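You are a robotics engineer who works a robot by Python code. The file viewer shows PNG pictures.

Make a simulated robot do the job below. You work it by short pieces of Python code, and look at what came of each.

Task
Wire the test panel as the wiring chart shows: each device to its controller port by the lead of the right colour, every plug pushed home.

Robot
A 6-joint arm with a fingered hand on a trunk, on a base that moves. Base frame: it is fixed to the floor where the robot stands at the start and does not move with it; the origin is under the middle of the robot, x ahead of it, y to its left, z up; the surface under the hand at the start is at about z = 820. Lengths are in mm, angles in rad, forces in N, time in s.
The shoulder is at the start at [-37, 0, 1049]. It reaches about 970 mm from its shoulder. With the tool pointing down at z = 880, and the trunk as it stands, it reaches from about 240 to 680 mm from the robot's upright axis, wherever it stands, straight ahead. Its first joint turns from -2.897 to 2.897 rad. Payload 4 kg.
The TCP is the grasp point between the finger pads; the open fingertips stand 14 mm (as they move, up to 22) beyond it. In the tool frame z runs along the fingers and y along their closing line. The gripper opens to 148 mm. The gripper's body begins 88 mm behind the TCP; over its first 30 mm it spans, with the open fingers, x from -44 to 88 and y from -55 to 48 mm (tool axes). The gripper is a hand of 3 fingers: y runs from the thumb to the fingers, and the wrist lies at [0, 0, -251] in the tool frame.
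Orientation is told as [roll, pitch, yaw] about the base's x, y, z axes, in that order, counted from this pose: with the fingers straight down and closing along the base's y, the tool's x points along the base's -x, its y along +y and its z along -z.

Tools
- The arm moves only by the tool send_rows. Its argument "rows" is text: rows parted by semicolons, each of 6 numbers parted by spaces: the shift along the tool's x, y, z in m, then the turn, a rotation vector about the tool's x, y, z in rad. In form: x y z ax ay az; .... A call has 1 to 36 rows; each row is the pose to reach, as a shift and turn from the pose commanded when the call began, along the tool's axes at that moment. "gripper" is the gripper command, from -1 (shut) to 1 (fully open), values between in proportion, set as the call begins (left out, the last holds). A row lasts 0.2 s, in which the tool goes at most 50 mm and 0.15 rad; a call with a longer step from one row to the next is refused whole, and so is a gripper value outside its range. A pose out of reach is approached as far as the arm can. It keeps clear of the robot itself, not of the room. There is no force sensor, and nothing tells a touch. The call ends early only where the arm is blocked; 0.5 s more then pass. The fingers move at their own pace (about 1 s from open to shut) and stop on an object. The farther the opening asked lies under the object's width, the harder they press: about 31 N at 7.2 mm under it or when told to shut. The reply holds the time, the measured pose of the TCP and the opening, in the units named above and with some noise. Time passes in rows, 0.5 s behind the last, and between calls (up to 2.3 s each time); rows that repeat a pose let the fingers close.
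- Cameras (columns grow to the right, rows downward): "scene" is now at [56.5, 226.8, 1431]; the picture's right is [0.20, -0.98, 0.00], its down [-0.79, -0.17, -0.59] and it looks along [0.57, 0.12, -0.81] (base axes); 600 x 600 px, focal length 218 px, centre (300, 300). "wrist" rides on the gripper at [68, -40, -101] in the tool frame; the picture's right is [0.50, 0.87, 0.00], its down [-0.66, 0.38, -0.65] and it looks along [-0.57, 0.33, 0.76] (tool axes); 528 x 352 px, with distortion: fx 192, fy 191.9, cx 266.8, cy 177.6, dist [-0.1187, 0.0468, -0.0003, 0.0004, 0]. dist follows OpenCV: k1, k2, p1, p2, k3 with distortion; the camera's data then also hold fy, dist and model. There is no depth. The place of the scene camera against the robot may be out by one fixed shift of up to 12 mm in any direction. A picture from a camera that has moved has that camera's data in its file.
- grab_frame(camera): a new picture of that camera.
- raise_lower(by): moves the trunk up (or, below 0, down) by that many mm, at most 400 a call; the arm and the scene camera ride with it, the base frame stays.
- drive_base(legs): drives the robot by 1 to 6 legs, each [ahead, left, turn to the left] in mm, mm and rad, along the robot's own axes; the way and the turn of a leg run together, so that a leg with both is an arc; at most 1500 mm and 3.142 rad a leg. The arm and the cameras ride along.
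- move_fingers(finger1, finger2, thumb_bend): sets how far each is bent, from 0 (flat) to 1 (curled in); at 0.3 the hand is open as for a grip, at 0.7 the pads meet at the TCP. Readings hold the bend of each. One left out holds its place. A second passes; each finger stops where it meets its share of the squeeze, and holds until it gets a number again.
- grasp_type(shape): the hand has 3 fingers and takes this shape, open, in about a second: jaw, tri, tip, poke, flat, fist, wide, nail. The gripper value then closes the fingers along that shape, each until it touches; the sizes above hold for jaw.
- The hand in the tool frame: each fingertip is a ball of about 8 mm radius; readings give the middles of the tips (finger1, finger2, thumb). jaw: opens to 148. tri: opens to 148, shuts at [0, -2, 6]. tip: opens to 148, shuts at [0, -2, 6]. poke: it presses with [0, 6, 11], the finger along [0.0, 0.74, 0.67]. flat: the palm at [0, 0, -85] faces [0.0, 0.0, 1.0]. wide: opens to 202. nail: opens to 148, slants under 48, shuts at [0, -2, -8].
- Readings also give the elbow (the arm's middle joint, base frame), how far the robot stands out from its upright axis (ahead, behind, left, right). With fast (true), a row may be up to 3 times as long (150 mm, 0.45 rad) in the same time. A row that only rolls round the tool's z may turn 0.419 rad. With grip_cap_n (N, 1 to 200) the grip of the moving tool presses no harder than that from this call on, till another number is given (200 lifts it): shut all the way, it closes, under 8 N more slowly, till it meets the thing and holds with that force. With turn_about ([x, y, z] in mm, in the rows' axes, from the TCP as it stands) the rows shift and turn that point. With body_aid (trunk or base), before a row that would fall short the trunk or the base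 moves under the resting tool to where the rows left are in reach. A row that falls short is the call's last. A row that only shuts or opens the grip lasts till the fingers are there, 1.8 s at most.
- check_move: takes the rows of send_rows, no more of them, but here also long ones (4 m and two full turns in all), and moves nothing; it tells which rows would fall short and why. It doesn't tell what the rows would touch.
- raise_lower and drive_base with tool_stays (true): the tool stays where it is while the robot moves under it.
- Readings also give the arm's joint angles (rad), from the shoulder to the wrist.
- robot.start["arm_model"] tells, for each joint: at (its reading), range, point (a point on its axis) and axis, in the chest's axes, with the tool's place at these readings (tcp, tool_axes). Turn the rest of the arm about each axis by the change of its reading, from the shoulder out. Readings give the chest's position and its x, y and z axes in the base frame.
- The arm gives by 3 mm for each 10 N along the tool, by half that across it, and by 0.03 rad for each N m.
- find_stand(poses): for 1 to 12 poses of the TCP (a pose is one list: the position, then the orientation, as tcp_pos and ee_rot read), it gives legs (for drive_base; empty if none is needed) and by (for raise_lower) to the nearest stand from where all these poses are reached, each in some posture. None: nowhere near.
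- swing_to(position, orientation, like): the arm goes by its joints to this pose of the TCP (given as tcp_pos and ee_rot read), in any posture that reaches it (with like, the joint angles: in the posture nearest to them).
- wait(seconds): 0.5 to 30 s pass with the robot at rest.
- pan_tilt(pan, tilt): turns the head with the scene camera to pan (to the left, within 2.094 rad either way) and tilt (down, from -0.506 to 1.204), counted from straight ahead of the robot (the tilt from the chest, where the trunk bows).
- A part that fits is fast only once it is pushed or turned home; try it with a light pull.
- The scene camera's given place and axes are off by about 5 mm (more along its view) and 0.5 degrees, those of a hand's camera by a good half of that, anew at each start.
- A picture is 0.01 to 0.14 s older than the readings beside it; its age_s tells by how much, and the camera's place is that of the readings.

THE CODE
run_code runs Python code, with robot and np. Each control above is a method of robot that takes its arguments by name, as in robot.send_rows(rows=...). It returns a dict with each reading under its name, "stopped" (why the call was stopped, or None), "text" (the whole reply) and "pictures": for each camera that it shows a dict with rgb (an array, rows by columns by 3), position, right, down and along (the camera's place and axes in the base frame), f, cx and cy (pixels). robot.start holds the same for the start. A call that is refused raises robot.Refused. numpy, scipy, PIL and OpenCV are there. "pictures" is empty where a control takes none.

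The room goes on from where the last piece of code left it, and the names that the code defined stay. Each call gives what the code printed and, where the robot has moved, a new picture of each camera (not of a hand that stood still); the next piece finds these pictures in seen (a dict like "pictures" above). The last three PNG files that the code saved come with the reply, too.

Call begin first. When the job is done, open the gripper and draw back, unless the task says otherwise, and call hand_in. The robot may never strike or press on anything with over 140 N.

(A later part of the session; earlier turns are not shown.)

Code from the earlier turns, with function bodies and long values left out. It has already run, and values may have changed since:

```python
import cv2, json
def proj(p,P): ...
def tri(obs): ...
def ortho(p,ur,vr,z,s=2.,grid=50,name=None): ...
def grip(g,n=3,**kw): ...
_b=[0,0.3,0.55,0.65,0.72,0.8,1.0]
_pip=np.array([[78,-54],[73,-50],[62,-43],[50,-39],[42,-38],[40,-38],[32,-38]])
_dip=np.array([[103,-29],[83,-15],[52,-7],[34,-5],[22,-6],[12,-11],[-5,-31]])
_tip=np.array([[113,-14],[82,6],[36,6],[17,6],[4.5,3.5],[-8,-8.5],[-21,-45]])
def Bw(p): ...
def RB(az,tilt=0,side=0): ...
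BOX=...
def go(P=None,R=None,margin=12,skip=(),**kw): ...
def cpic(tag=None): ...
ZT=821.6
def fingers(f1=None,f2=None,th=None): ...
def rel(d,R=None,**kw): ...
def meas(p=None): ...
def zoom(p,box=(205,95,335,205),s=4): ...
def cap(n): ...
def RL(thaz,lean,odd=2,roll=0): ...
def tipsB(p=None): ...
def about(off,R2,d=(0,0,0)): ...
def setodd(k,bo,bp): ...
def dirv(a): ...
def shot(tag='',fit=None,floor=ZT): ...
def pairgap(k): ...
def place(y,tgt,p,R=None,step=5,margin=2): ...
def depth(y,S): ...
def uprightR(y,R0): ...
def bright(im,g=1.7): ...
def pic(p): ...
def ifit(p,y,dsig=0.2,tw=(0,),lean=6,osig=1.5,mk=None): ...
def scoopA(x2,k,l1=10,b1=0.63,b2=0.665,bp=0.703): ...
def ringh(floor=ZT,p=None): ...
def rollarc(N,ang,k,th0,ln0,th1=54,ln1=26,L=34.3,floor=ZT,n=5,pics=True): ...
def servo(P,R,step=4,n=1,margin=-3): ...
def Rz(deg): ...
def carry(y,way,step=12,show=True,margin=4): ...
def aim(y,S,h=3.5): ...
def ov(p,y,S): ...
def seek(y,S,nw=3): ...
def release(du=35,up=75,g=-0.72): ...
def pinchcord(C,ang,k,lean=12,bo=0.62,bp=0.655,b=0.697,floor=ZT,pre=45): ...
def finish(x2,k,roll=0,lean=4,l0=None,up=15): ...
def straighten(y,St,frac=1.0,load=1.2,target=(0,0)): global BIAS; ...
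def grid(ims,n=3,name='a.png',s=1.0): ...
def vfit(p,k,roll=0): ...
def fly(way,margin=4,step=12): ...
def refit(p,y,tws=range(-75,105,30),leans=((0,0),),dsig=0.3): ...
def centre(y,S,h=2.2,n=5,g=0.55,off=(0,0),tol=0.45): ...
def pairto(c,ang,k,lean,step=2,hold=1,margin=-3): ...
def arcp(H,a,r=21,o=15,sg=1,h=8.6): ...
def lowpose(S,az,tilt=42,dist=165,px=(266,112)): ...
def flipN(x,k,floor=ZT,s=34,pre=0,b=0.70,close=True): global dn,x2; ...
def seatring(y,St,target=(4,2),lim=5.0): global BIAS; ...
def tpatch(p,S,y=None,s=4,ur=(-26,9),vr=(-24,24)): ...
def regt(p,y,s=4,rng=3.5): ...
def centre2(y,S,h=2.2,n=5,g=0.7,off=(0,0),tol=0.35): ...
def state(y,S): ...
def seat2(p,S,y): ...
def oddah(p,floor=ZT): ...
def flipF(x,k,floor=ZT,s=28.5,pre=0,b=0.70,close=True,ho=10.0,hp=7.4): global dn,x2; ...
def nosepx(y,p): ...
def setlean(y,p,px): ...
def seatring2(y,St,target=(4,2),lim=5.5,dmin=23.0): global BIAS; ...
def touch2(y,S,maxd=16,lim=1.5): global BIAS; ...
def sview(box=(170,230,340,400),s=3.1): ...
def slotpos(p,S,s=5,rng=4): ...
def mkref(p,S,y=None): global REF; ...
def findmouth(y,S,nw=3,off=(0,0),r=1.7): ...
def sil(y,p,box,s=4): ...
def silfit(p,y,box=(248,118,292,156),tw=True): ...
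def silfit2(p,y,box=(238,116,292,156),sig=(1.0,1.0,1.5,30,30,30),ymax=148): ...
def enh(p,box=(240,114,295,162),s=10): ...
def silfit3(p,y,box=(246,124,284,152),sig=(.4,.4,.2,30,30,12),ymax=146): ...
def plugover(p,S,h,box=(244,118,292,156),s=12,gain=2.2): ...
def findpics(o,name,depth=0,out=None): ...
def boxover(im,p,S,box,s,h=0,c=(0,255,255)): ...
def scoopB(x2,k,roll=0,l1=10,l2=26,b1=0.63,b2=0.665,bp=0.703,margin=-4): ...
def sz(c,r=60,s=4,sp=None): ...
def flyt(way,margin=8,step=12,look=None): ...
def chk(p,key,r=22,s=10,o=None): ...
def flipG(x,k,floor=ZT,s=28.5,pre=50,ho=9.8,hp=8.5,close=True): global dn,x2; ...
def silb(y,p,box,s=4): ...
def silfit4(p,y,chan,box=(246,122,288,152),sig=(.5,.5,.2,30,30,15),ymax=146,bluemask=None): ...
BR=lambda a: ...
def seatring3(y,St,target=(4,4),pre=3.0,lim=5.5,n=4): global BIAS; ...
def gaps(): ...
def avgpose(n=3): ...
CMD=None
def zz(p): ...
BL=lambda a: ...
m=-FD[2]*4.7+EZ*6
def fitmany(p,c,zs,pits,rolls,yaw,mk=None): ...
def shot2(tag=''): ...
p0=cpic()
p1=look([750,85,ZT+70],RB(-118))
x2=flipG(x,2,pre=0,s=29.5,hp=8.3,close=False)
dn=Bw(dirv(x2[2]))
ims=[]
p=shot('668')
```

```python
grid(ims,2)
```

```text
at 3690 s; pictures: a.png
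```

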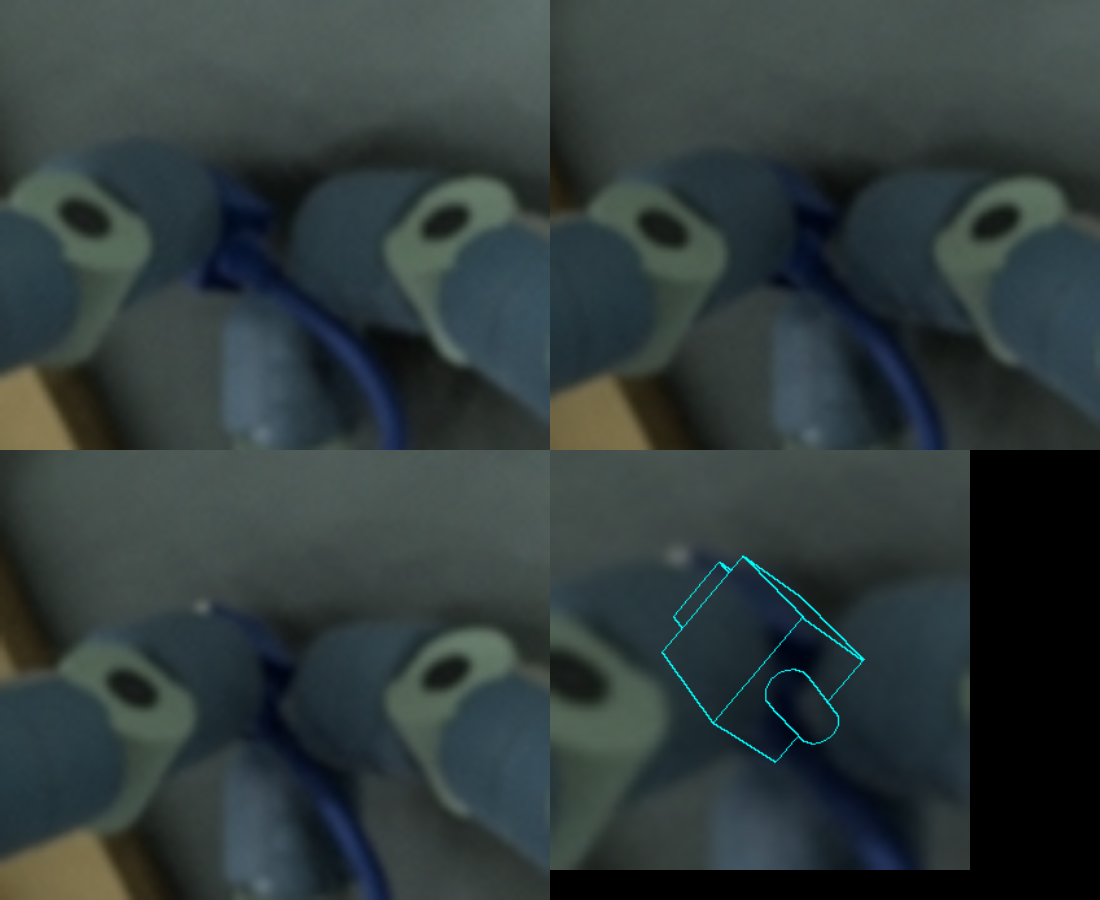

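```python
ims=[]
setodd(2,0.678,None); print(gaps())
go(*about([0,0,6],RL(x2[2],14,2,0),Bw(dirv(40))*8+[0,0,7]),astep=0.05,step=2,hold=1,show=False,margin=3); p=shot('14')
go(*about([0,0,6],RL(x2[2]-20,6,2,0),Bw(dirv(0))*6+[0,0,2]),astep=0.06,step=2,hold=1,show=False,margin=3); p=shot('-20')
go(*about([0,0,6],RL(x2[2]-45,4,2,0),(0,0,0)),astep=0.06,step=2,hold=2,show=False,margin=3); p=shot('-45')
y=refit(p,[0,0,29,-3,-18,0],tws=range(-60,60,20),leans=((0,0),(10,0),(-10,0)),dsig=2)
print(gaps())
grid(ims,2)
```

```text
(array([14.1, 18.7, 18.8]), [0.7, 0.7, 0.68])
14 [31.8 32.  36. ] [0.7, 0.7, 0.68] 
-20 [33.6 33.6 35.3] [0.7, 0.7, 0.68] 
-45 [34.8 34.8 35.8] [0.7, 0.7, 0.68] 
(np.float64(2.2), [-0.1, 0.1, 28.8, -16.1, -15.1, 20.6])
(np.float64(2.2), [0.3, 0.3, 28.8, -17.3, -14.0, -39.4])
(np.float64(2.3), [0.1, 0.3, 28.8, -17.3, -14.9, -35.0])
(np.float64(2.3), [0.1, 0.2, 28.8, -17.6, -15.8, -30.0])
(array([752.7, 147.2, 822.8]), 'lean u,v', array([-10.8,  21.5]), 'yaw', np.float64(-32.0))
(array([14.1, 18.7, 18.8]), [0.7, 0.7, 0.68])
at 3697 s; pictures: scene, wrist, a.png
```

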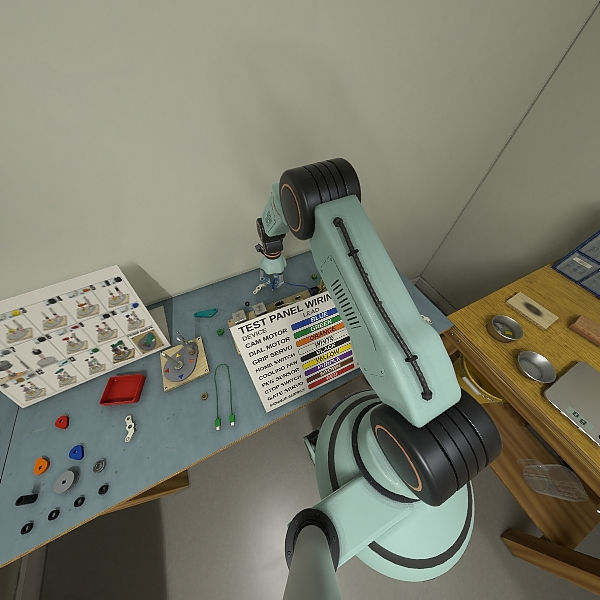

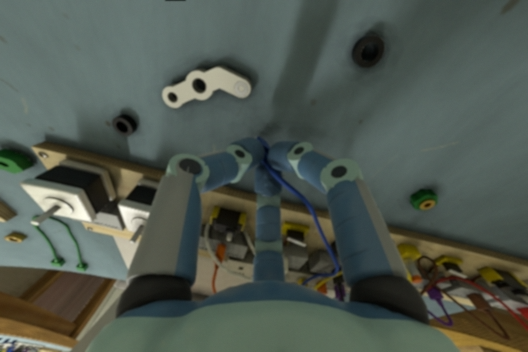

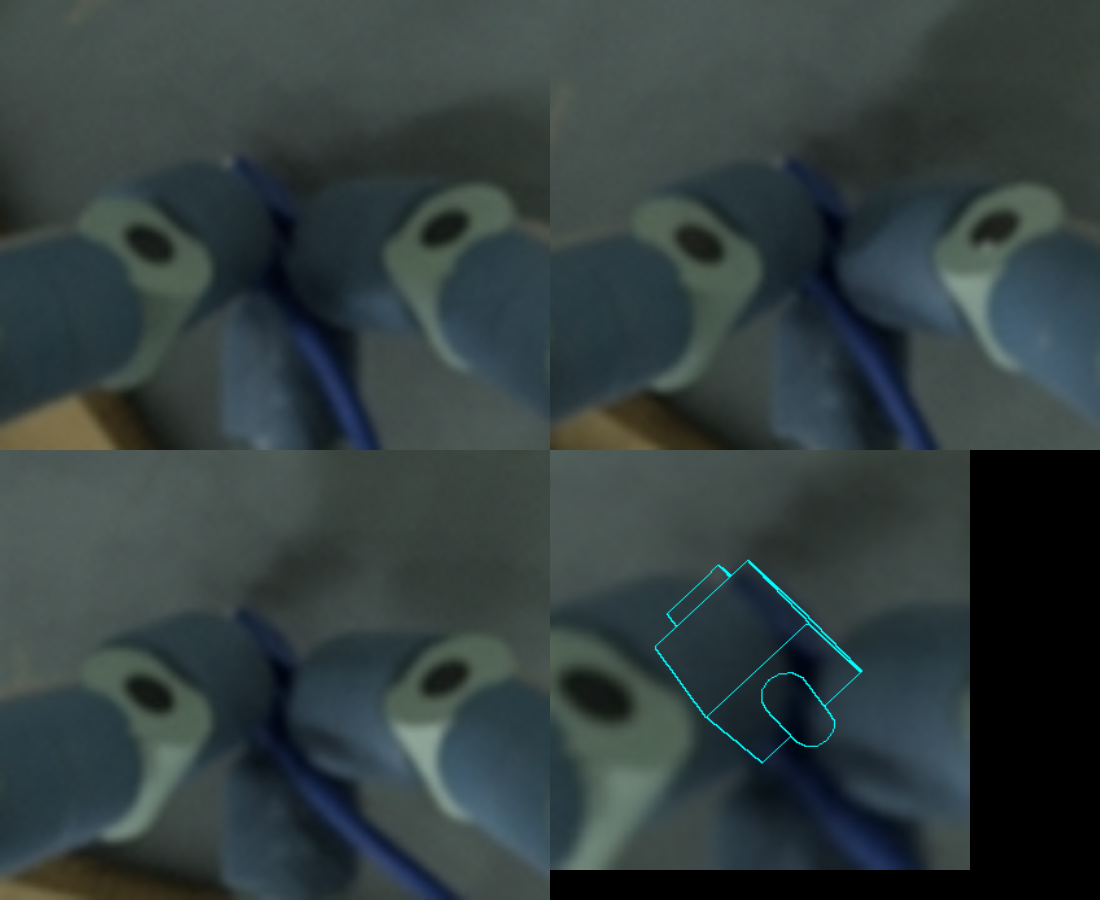

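```python
ims=[]
rel([0,0,4],step=2,show=False)
grip(-0.96,4,grip_cap_n=200); p=shot('c'); print(gaps())
y=refit(p,[0,0,29,-12,-14,0],tws=range(-60,60,20),leans=((0,0),(10,0),(-6,0)),dsig=2)
grid(ims,2)
```

```text
c [37.7 36.6 38.8] [0.69, 0.68, 0.7] 
(array([17.9, 17.9, 17.3]), [0.69, 0.68, 0.7])
(np.float64(1.6), [-0.1, 0.2, 28.8, -19.2, -9.8, -50.4])
(np.float64(1.6), [-0.1, 0.0, 28.9, -19.1, -12.4, 23.1])
(np.float64(1.7), [-0.2, -0.0, 29.0, -19.2, -15.4, 35.4])
(np.float64(1.7), [-0.1, 0.1, 28.9, -19.5, -12.4, -38.8])
(array([750.1, 143.8, 825.2]), 'lean u,v', array([-14.8,  17.4]), 'yaw', np.float64(36.6))
at 3699 s; pictures: scene, wrist, a.png
```

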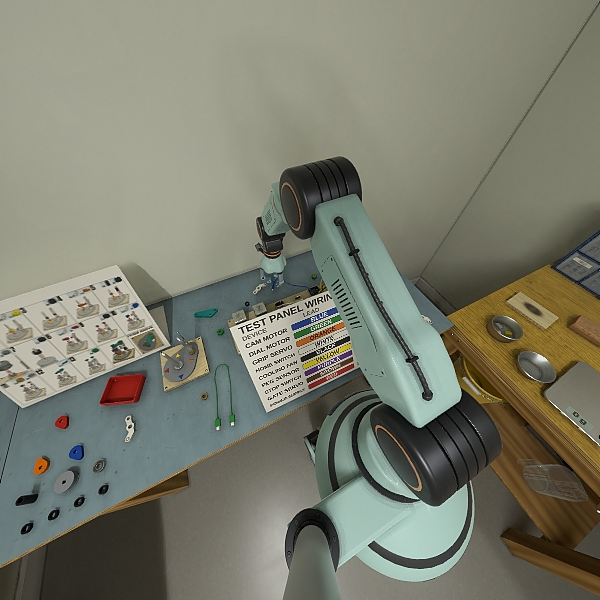

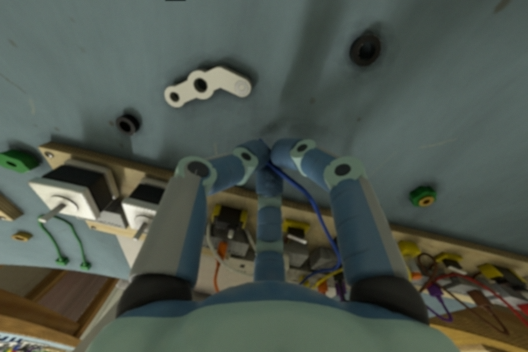

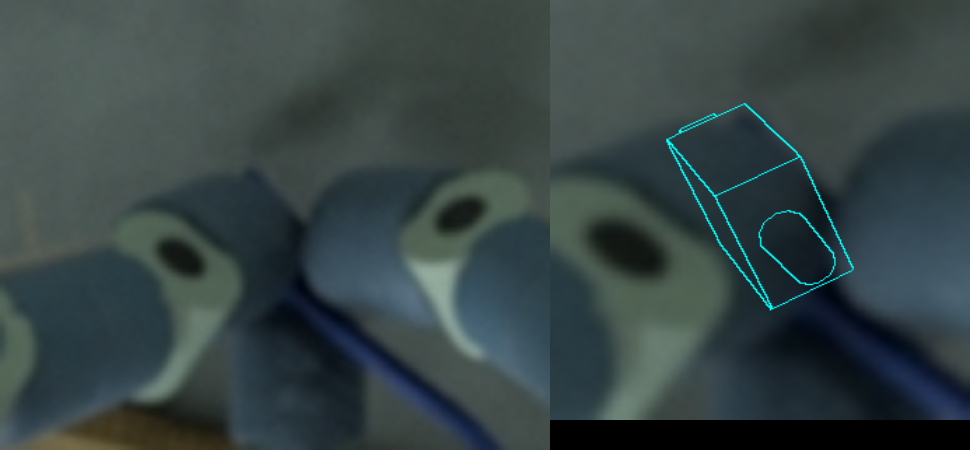

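```python
ims=[]
y=np.array([0,0,28.8,-19.,-12,0]); St=np.array([760,128,ZT])
rel([0,0,6],step=3,show=False)
y,p=seatring3(y,St,target=(4,1)); print(gaps())
y=refit(p,y,tws=range(-90,90,20),dsig=1)
grid(ims,3)
```

```text
fit [  0.    0.   28.8 -14.7 -11.8  -1.7] 2.6 [761.9 127.1 826.2] lean u,v [ 3.9 -1.3] yaw -11.8
[(2.8, 0.3), (1.7, 0.7), (0.3, 0.6), (-2.1, -0.3), (-2.7, 0.5), (-3.8, 0.8), (-4.1, 1.8), (-4.4, 2.9), (-5.3, 3.5)]
fit [  0.1   0.   24.4 -11.4 -11.8  -1.5] 1.6 [763.3 127.3 821.6] lean u,v [ 7.2 -2. ] yaw -11.7
[(-1.3, 3.1), (-1.2, 4.5), (-2.7, 4.3), (-3.0, 5.3), (-3.0, 6.6)]
[(np.float64(1.9), [0.3, 0.3, 24.3, -13.0, -7.0, 0.3]), (np.float64(2.1), [0.2, 0.3, 23.9, -11.8, -6.7, -1.1]), (np.float64(2.9), [0.4, -0.1, 23.5, -5.5, -5.7, -6.2])]
(array([15. , 17.5, 15.9]), [0.7, 0.69, 0.68])
(np.float64(1.4), [0.0, 0.2, 24.3, -12.5, -2.4, -71.4])
(np.float64(1.5), [-0.2, -0.1, 24.3, -13.8, -7.4, 7.3])
(np.float64(1.7), [-0.1, 0.0, 24.2, -14.0, -5.3, 5.2])
(np.float64(1.8), [0.0, 0.0, 24.3, -13.4, -6.7, 3.6])
(array([751.6, 132.7, 827.8]), 'lean u,v', array([-15. ,   7.1]), 'yaw', np.float64(58.3))
at 3716 s; pictures: scene, wrist, a.png
```

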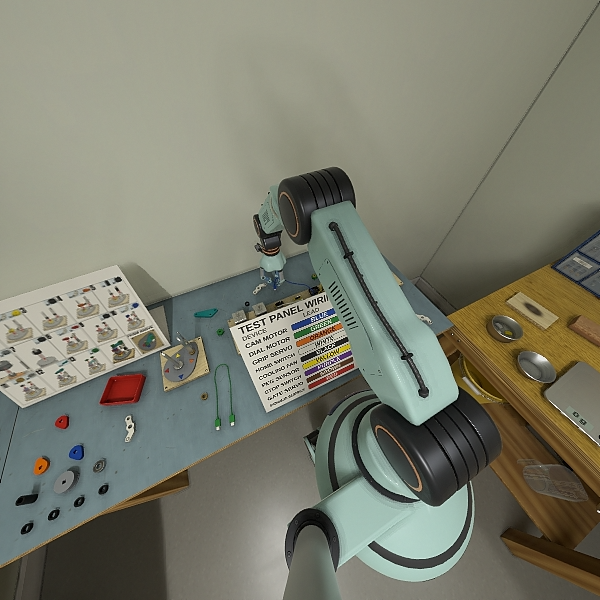

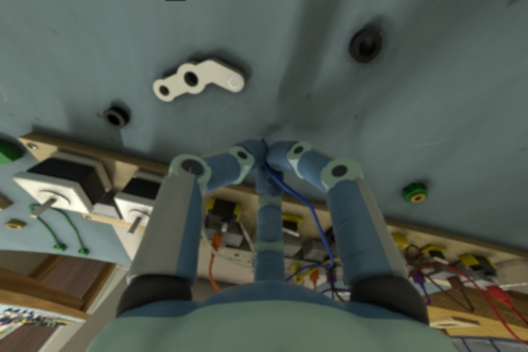

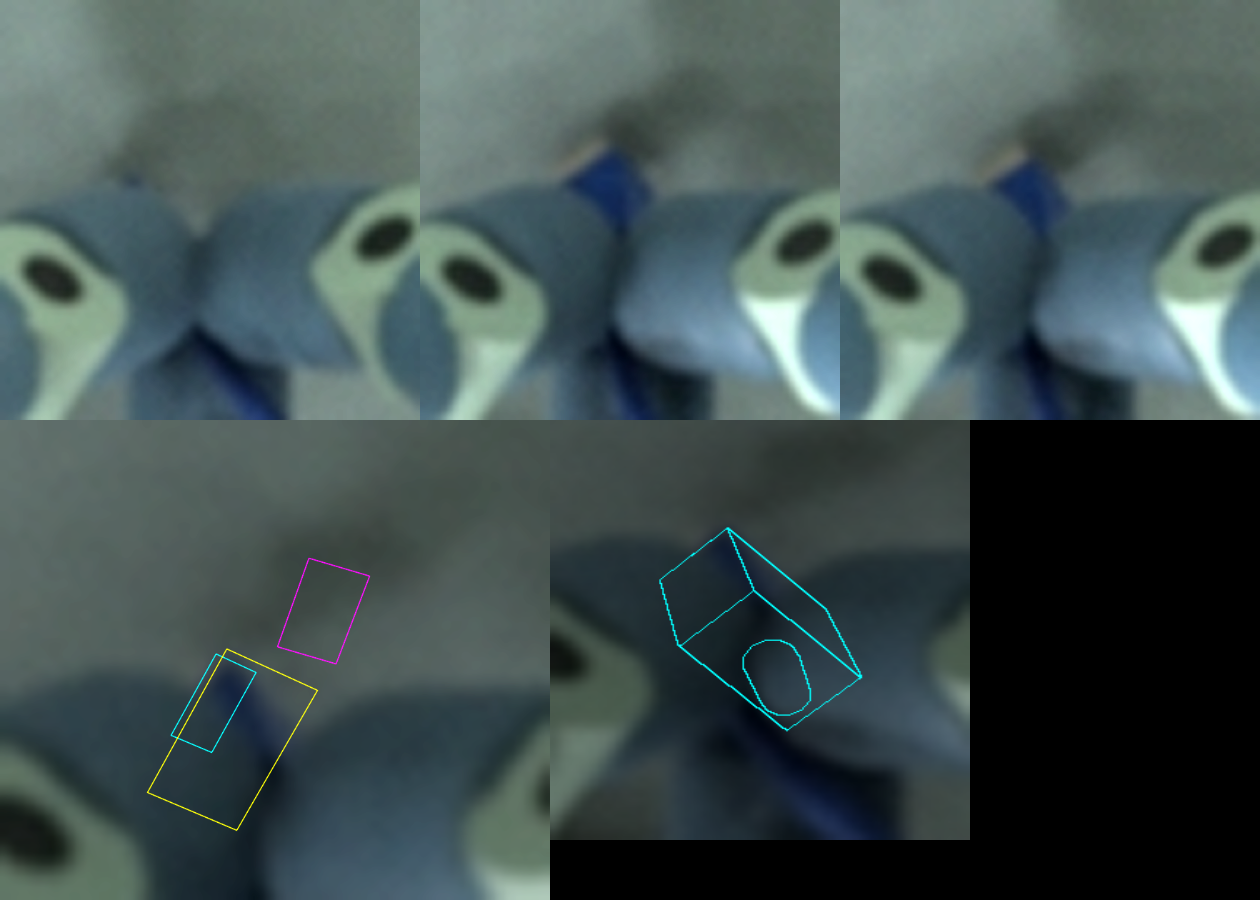

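```python
ims=[]
p=cpic(); h=tipsB(p)[:,2].mean()-ZT; print(h)
go(*about([0,0,6],RB(-172,0),(0,0,34.5-h)),astep=0.06,step=2,hold=1,show=False,margin=3); shot('pos')
cap(10); setodd(2,0.678,0.705); shot('678'); print(gaps())
if pairgap(2)<16.5:
    setodd(2,0.66,None); p=shot('66'); print(gaps())
grid(ims,3)
```

```text
37.793868771768985
pos [35.7 34.4 35.2] [0.7, 0.69, 0.68] 
678 [33.4 34.9 34.2] [0.69, 0.69, 0.69] 
(array([15.3, 20.5, 19.3]), [0.69, 0.69, 0.69])
66 [35.1 34.6 34.1] [0.7, 0.7, 0.66] 
(array([14.1, 21.1, 21.1]), [0.7, 0.7, 0.66])
at 3720 s; pictures: scene, wrist, a.png
```

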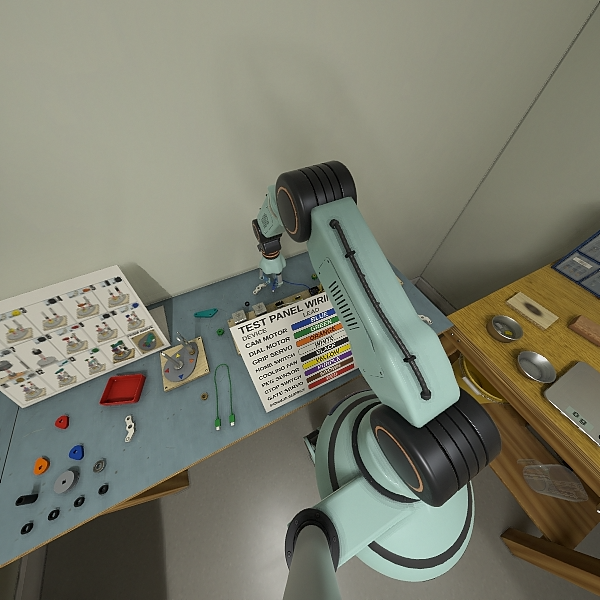

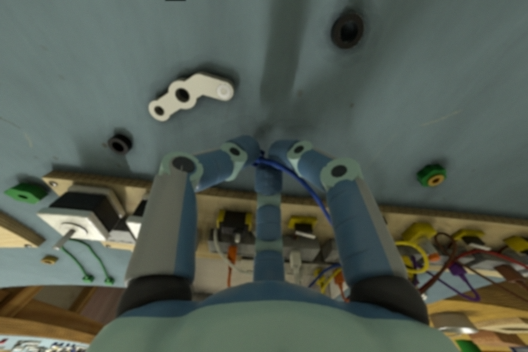

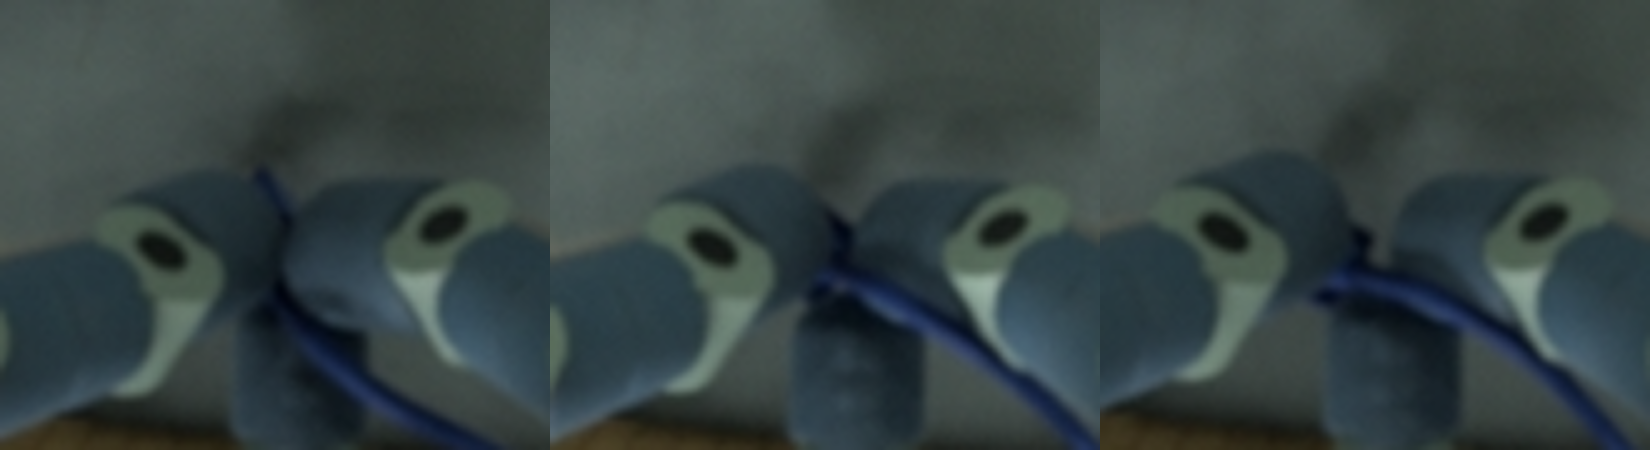

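```python
ims=[]
go(*about([0,0,6],RB(-158,0),(0,0,0)),astep=0.06,step=2,hold=1,show=False,margin=3); shot('-158')
go(*about([0,0,6],RB(-142,0),(0,0,0)),astep=0.06,step=2,hold=2,show=False,margin=3); p=shot('-142')
ims.append(cv2.resize(bright(zoom(p,(225,120,305,185),8),2.0),(550,450)))
grid(ims,3)
```

```text
-158 [33.6 33.5 33.4] [0.7, 0.7, 0.66] 
-142 [34.2 34.1 34. ] [0.7, 0.7, 0.66]
at 3723 s; pictures: scene, wrist, a.png
```

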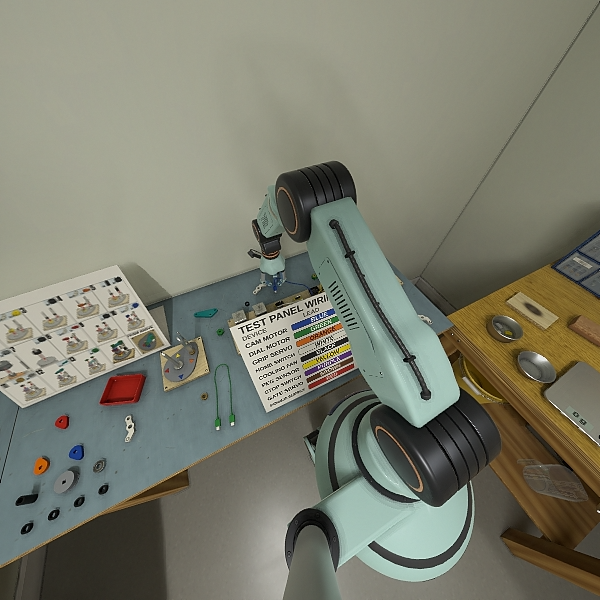

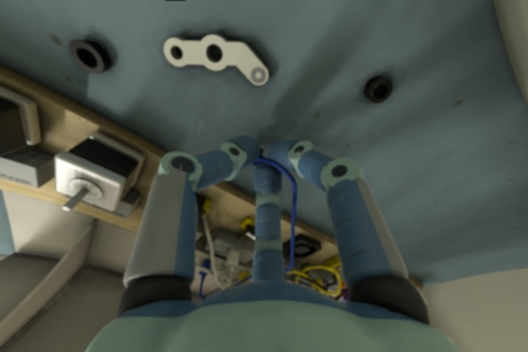

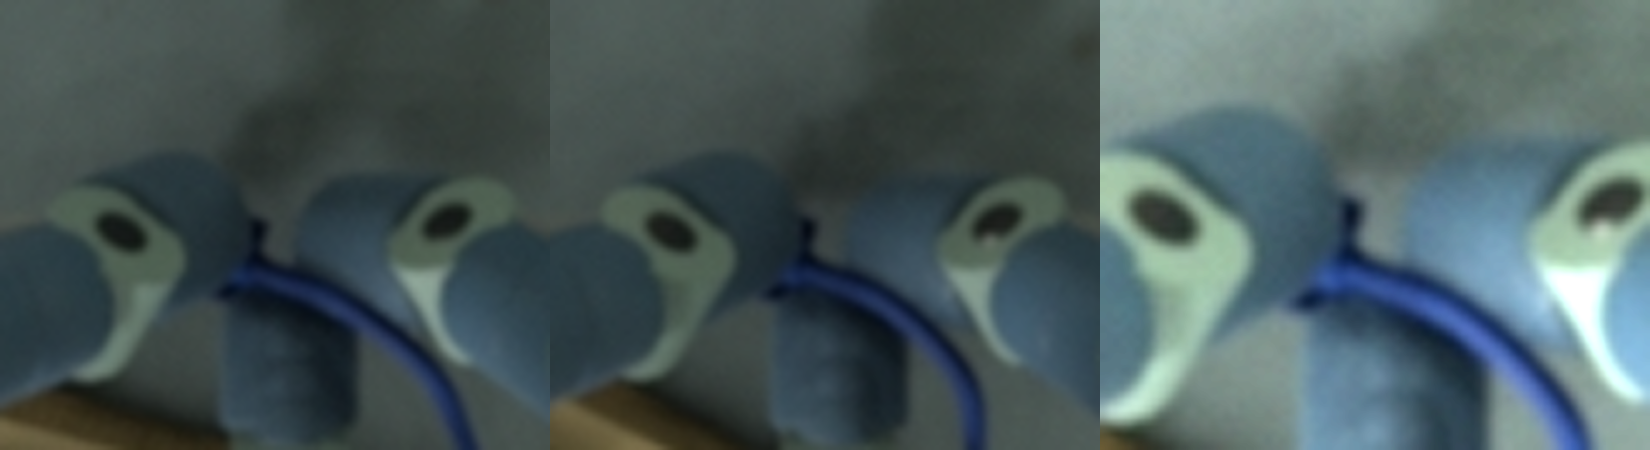

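```python
ims=[]
pA=cpic()
for pp in (pA,p1,p0):
    ims.append(ortho(pp,(600,720),(170,290),895,s=5,grid=20))
grid(ims,3)
print(np.round(_pip,1).tolist(),np.round(_dip,1).tolist(),np.round(_tip,1).tolist(),_b)
```

```text
[[78, -54], [73, -50], [62, -43], [50, -39], [42, -38], [40, -38], [32, -38]] [[103, -29], [83, -15], [52, -7], [34, -5], [22, -6], [12, -11], [-5, -31]] [[113.0, -14.0], [82.0, 6.0], [36.0, 6.0], [17.0, 6.0], [4.5, 3.5], [-8.0, -8.5], [-21.0, -45.0]] [0, 0.3, 0.55, 0.65, 0.72, 0.8, 1.0]
at 3723 s; pictures: a.png
```

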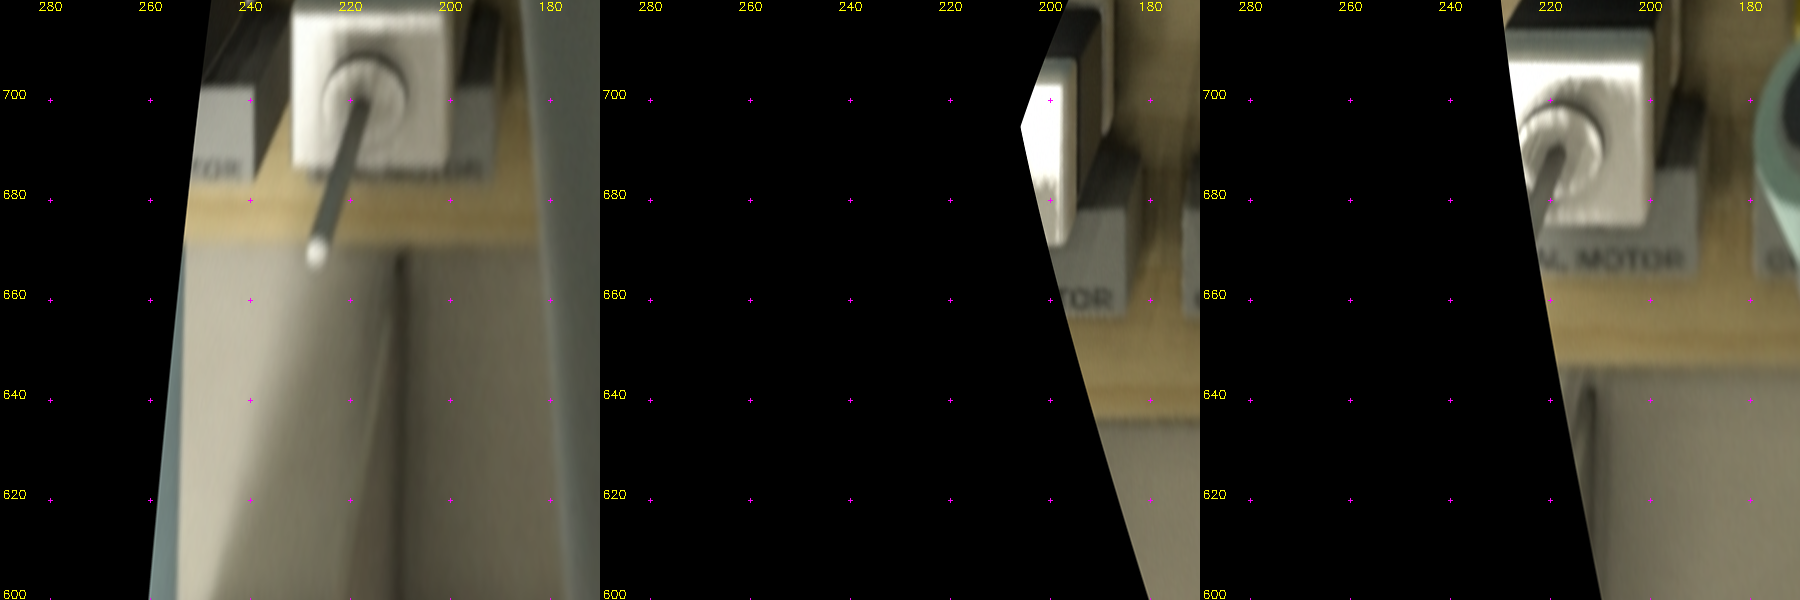

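```python
ims=[]
for pp in (pA,p1,p0):
    ims.append(ortho(pp,(600,720),(170,290),873,s=5,grid=20))
def pix(pp,u,v,z): return proj(pp,Bw([u,v,z]))
print('front right corner',tri([(pA,*pix(pA,686.5,200.3,895)),(p0,*pix(p0,675,200.6,895)),(p1,*pix(p1,671,196.5,895))]))
print('shaft base',tri([(pA,*pix(pA,699.5,217.5,895)),(p0,*pix(p0,689.5,218.5,895))]))
grid(ims,3)
```

```text
front right corner (array([594.1, 324.6, 872.7]), [[0.5, 0.1], [1.4, -0.2], [-4.0, -1.2]])
shaft base (array([605.1, 350.2, 871.9]), [[0.3, 0.1], [-0.5, -0.2]])
at 3723 s; pictures: a.png
```

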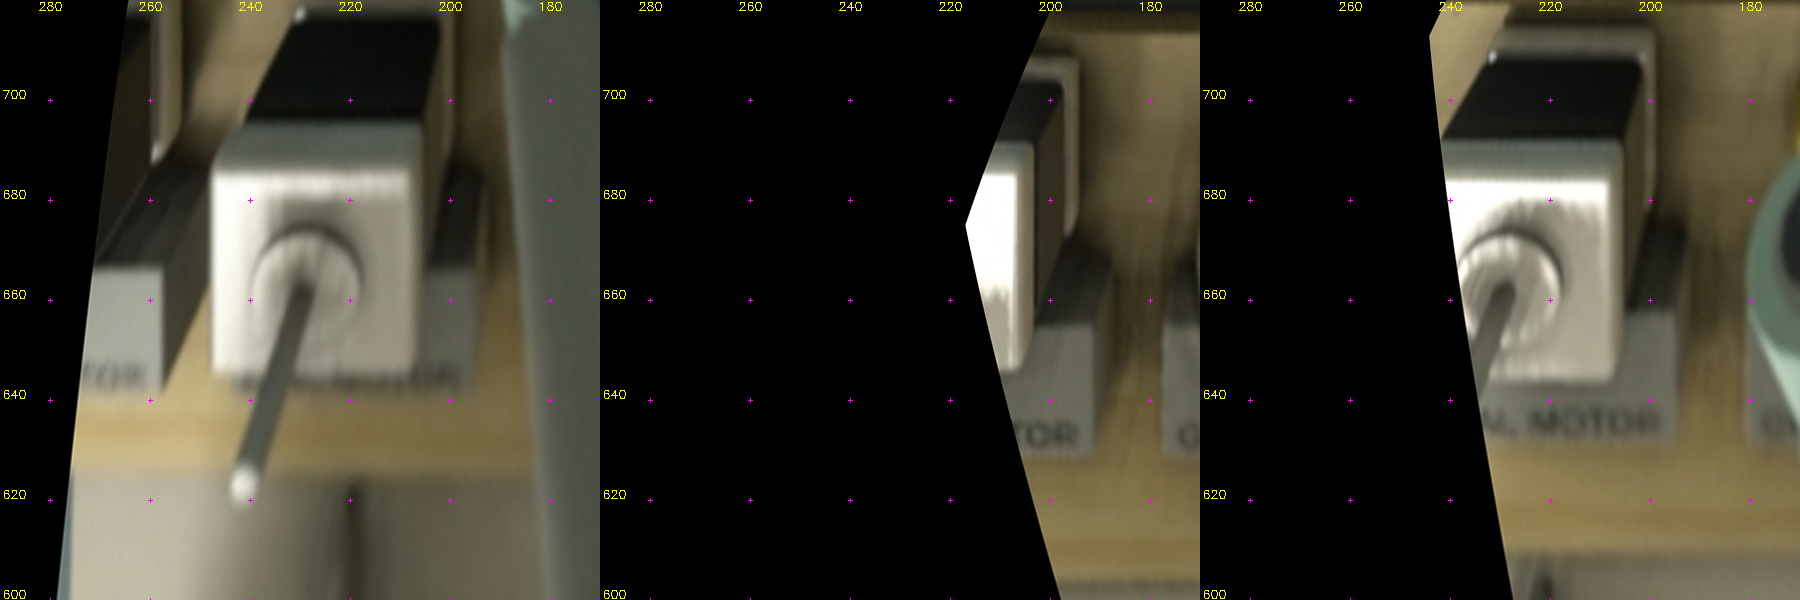

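```python
BOX.pop('motors')
BOX['motD']=([644,207,820],[687,250,873]); BOX['motC']=([644,283,820],[687,326,873])
BOX['shD']=([662.5,226,820],[667.5,231,896]); BOX['shC']=([662.5,302,820],[667.5,307,896])
ims=[]
go(*about([0,0,6],RB(-120,0),(0,0,0)),astep=0.06,step=2,hold=1,show=False,margin=3); shot('-120')
go(*about([0,0,6],RL(120,14,2,-8),(0,0,-3)),astep=0.06,step=2,hold=2,show=False,margin=3); p=shot('lean')
ims.append(cv2.resize(bright(zoom(p,(225,120,305,185),8),2.0),(550,450)))
grid(ims,3)
```

```text
-120 [33.3 33.2 33.1] [0.7, 0.7, 0.66] 
lean [30.8 28.9 34.2] [0.7, 0.7, 0.66]
at 3726 s; pictures: scene, wrist, a.png
```

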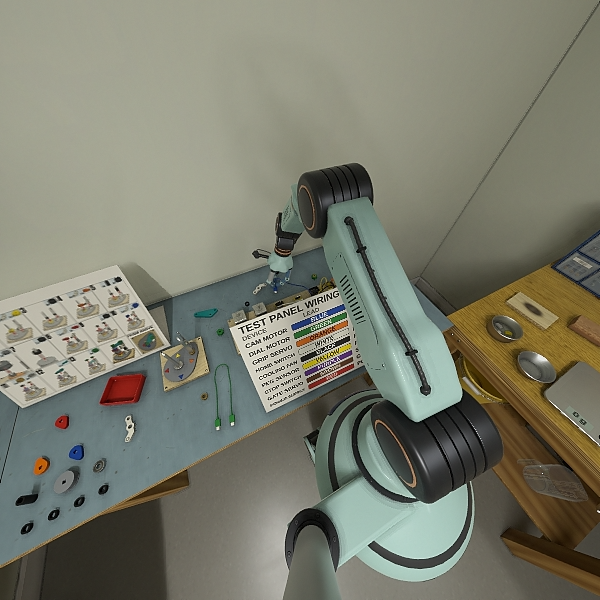

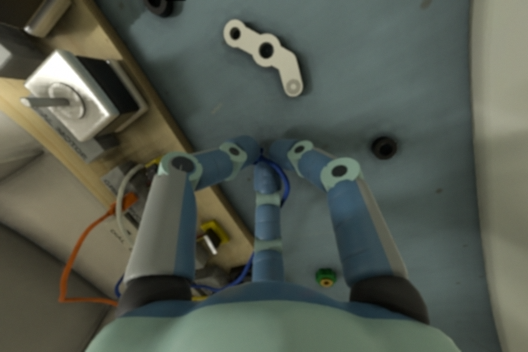

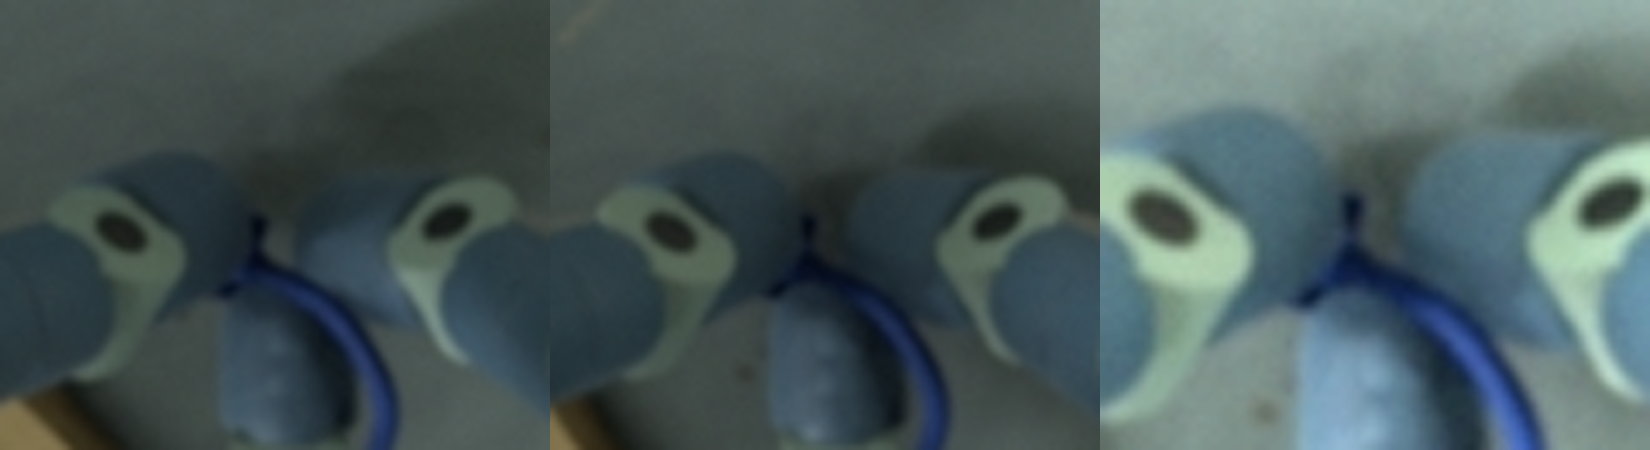

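```python
ims=[]
rel([0,0,3],step=2,show=False); setodd(2,0.672,None); shot('672'); setodd(2,0.684,None); shot('684'); print(gaps())
grid(ims,3)
```

```text
672 [32.9 31.  36.7] [0.7, 0.7, 0.65] 
684 [32.8 32.4 37.6] [0.69, 0.7, 0.66] 
(array([14.1, 17.2, 20.4]), [0.69, 0.7, 0.66])
at 3729 s; pictures: scene, wrist, a.png
```

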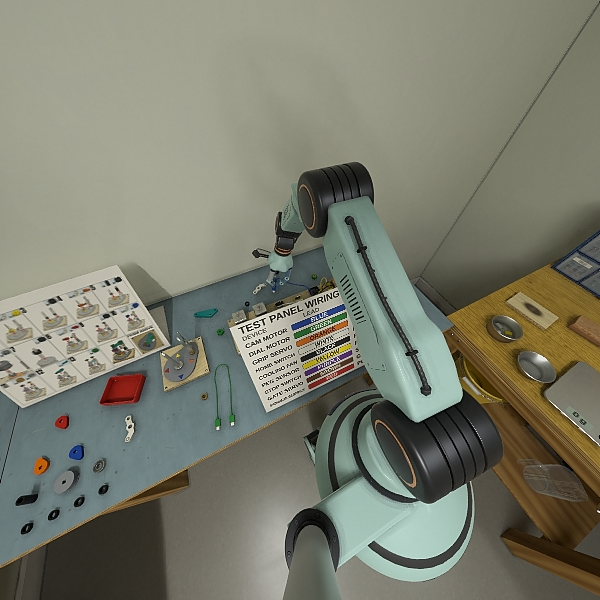

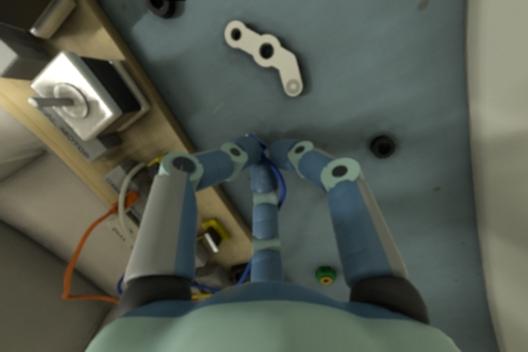

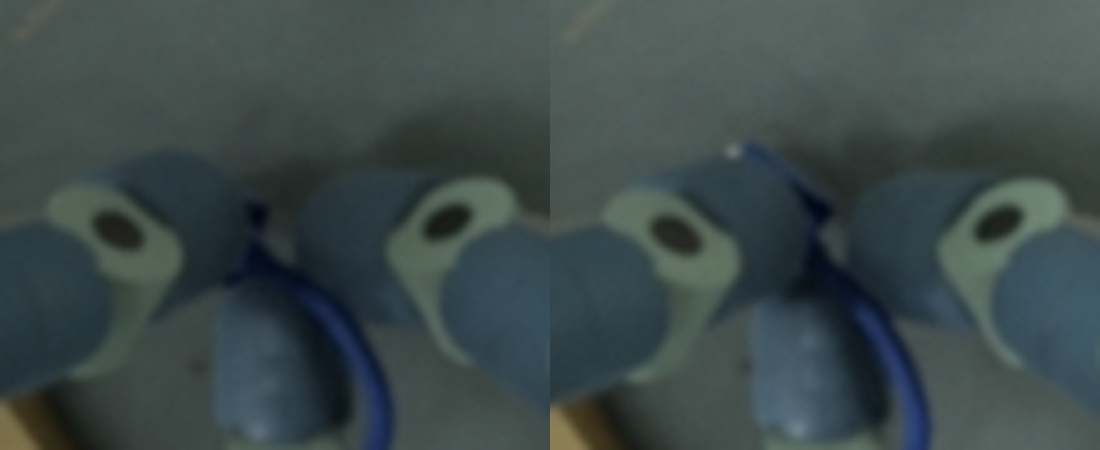

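```python
ims=[]
grip(-0.96,4); shot('g10'); print(gaps())
grip(-0.96,4,grip_cap_n=200); shot('g200'); print(gaps())
grid(ims,3)
```

```text
g10 [34.1 32.2 37.9] [0.71, 0.71, 0.66] 
(array([10.3, 17.4, 17.8]), [0.71, 0.71, 0.66])
g200 [34.1 32.3 37.9] [0.71, 0.71, 0.66] 
(array([10.3, 17.4, 17.8]), [0.71, 0.71, 0.66])
at 3731 s; pictures: scene, wrist, a.png
```

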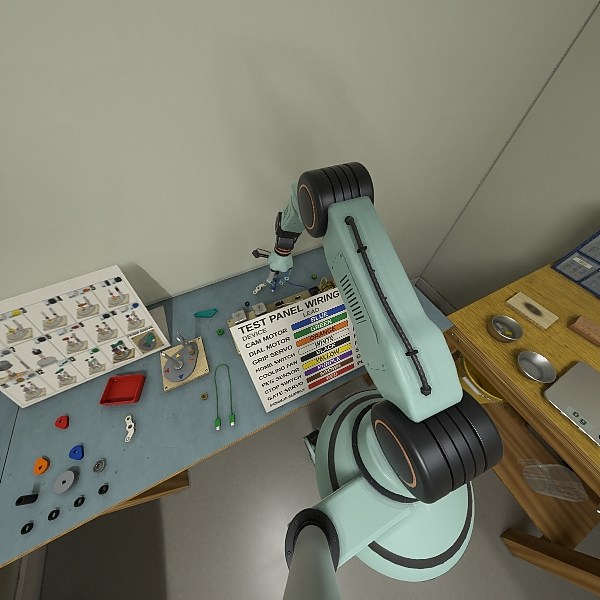

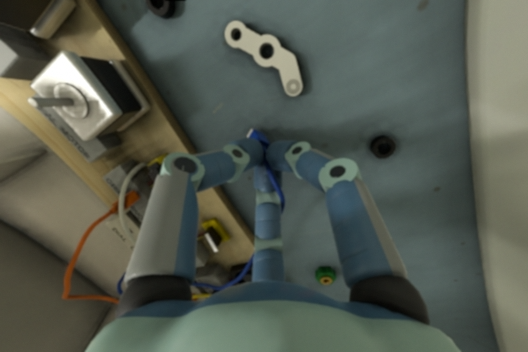

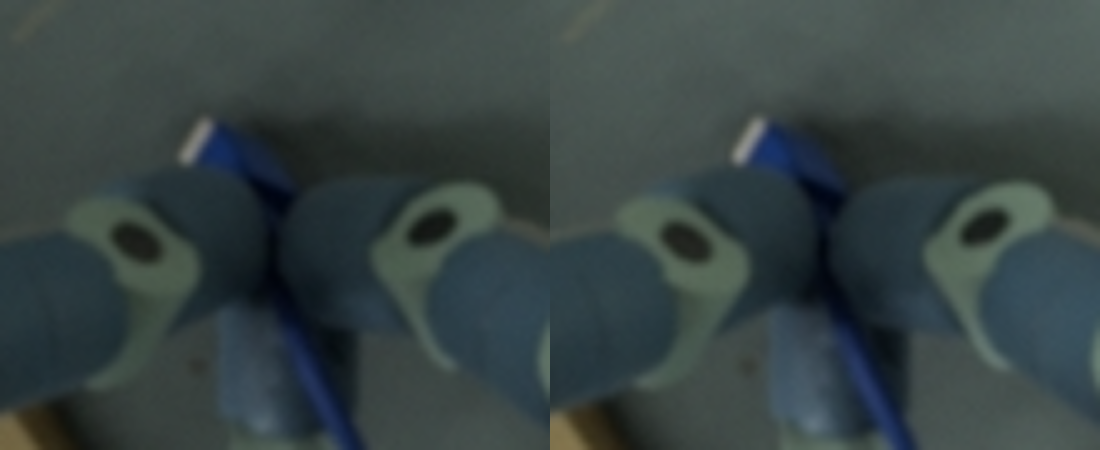

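```python
ims=[]
fingers(0.70,0.70,0.70); shot('even'); print(gaps())
grip(-0.96,4,grip_cap_n=200); shot('g200'); print(gaps())
go(*about([0,0,6],RB(-135,0),(0,0,16)),astep=0.06,step=3,hold=2,show=False,margin=3); p=shot('up')
y=refit(p,[0,0,33,-5,-14,0],tws=range(-45,60,15),dsig=3)
grid(ims,2)
```

```text
even [32.3 29.3 34. ] [0.69, 0.68, 0.7] 
(array([18.1, 13.9, 16.5]), [0.69, 0.68, 0.7])
g200 [34.2 33.3 36.8] [0.7, 0.71, 0.68] 
(array([11.3, 14.6, 16.5]), [0.7, 0.71, 0.68])
up [51.4 51.8 51.3] [0.7, 0.71, 0.68] 
(np.float64(1.9), [-0.3, 0.3, 32.1, -12.7, -11.3, 5.0])
(np.float64(1.9), [-0.2, 0.2, 32.0, -12.8, -11.3, 5.4])
(np.float64(1.9), [-0.3, 0.2, 32.2, -12.8, -10.9, 4.9])
(np.float64(2.0), [-0.4, 0.0, 32.6, -12.9, -10.3, 5.0])
(array([748.6, 133.9, 833.9]), 'lean u,v', array([-14.9,   7.2]), 'yaw', np.float64(11.0))
at 3735 s; pictures: scene, wrist, a.png
```

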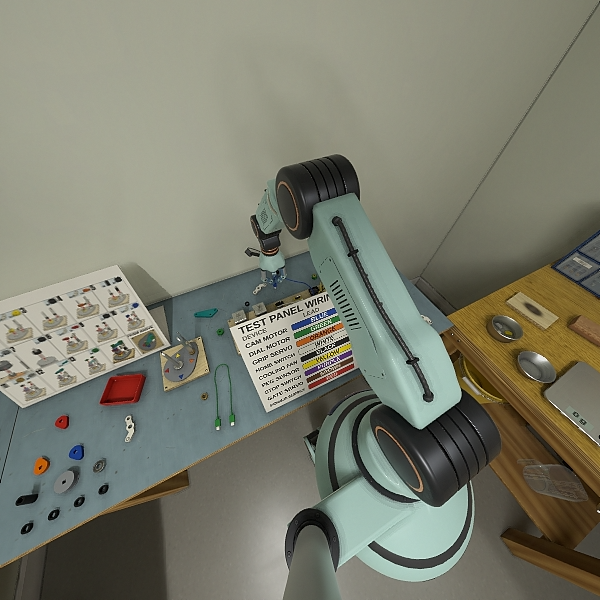

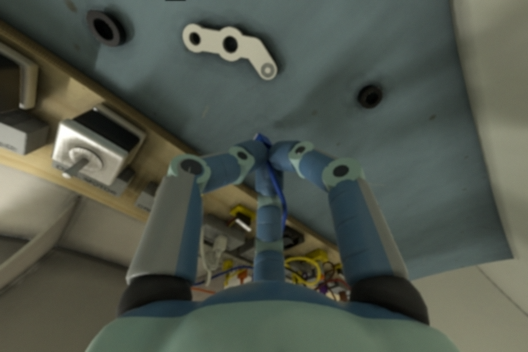

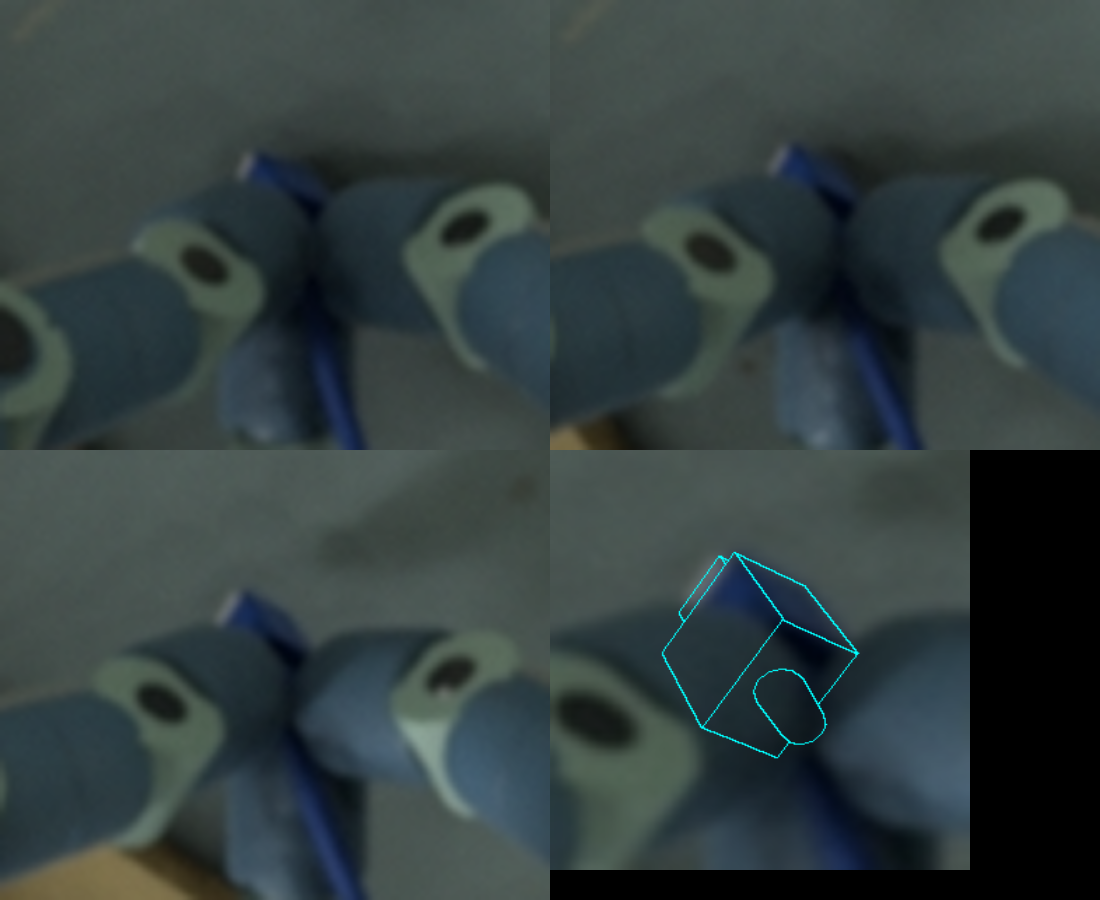

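```python
ims=[]
St=np.array([762,128,ZT])
p=place(y,St+[0,0,9],cpic(),uprightR(y,CMD[1])); y,im=ifit(p,y)
BIAS=meas()[0]-CMD[0]; log=[]
for i in range(12):
    rel([0,0,-1.4],hold=1,show=False); nn,er,p=depth(y,St); log.append((round(float(nn[2]),1),round(float(er[2]),1)))
    if i%2==1: pic(p)
    if er[2]>1.3 or nn[2]<-2: break
print(log,gaps())
grid(ims,4)
```

```text
fit [ -0.4   0.3  32.1 -12.1 -10.9   3.4] 1.9 [762.4 127.4 830.4] lean u,v [ 0.4 -0.3] yaw 11.4
[(6.6, -0.4), (5.9, 0.3), (4.8, 0.5), (3.2, 0.4), (1.7, 0.3), (0.2, 0.1), (-1.2, 0.2), (-2.3, 0.4)] (array([11.3, 14.6, 16.5]), [0.7, 0.71, 0.68])
at 3741 s; pictures: scene, wrist, a.png
```

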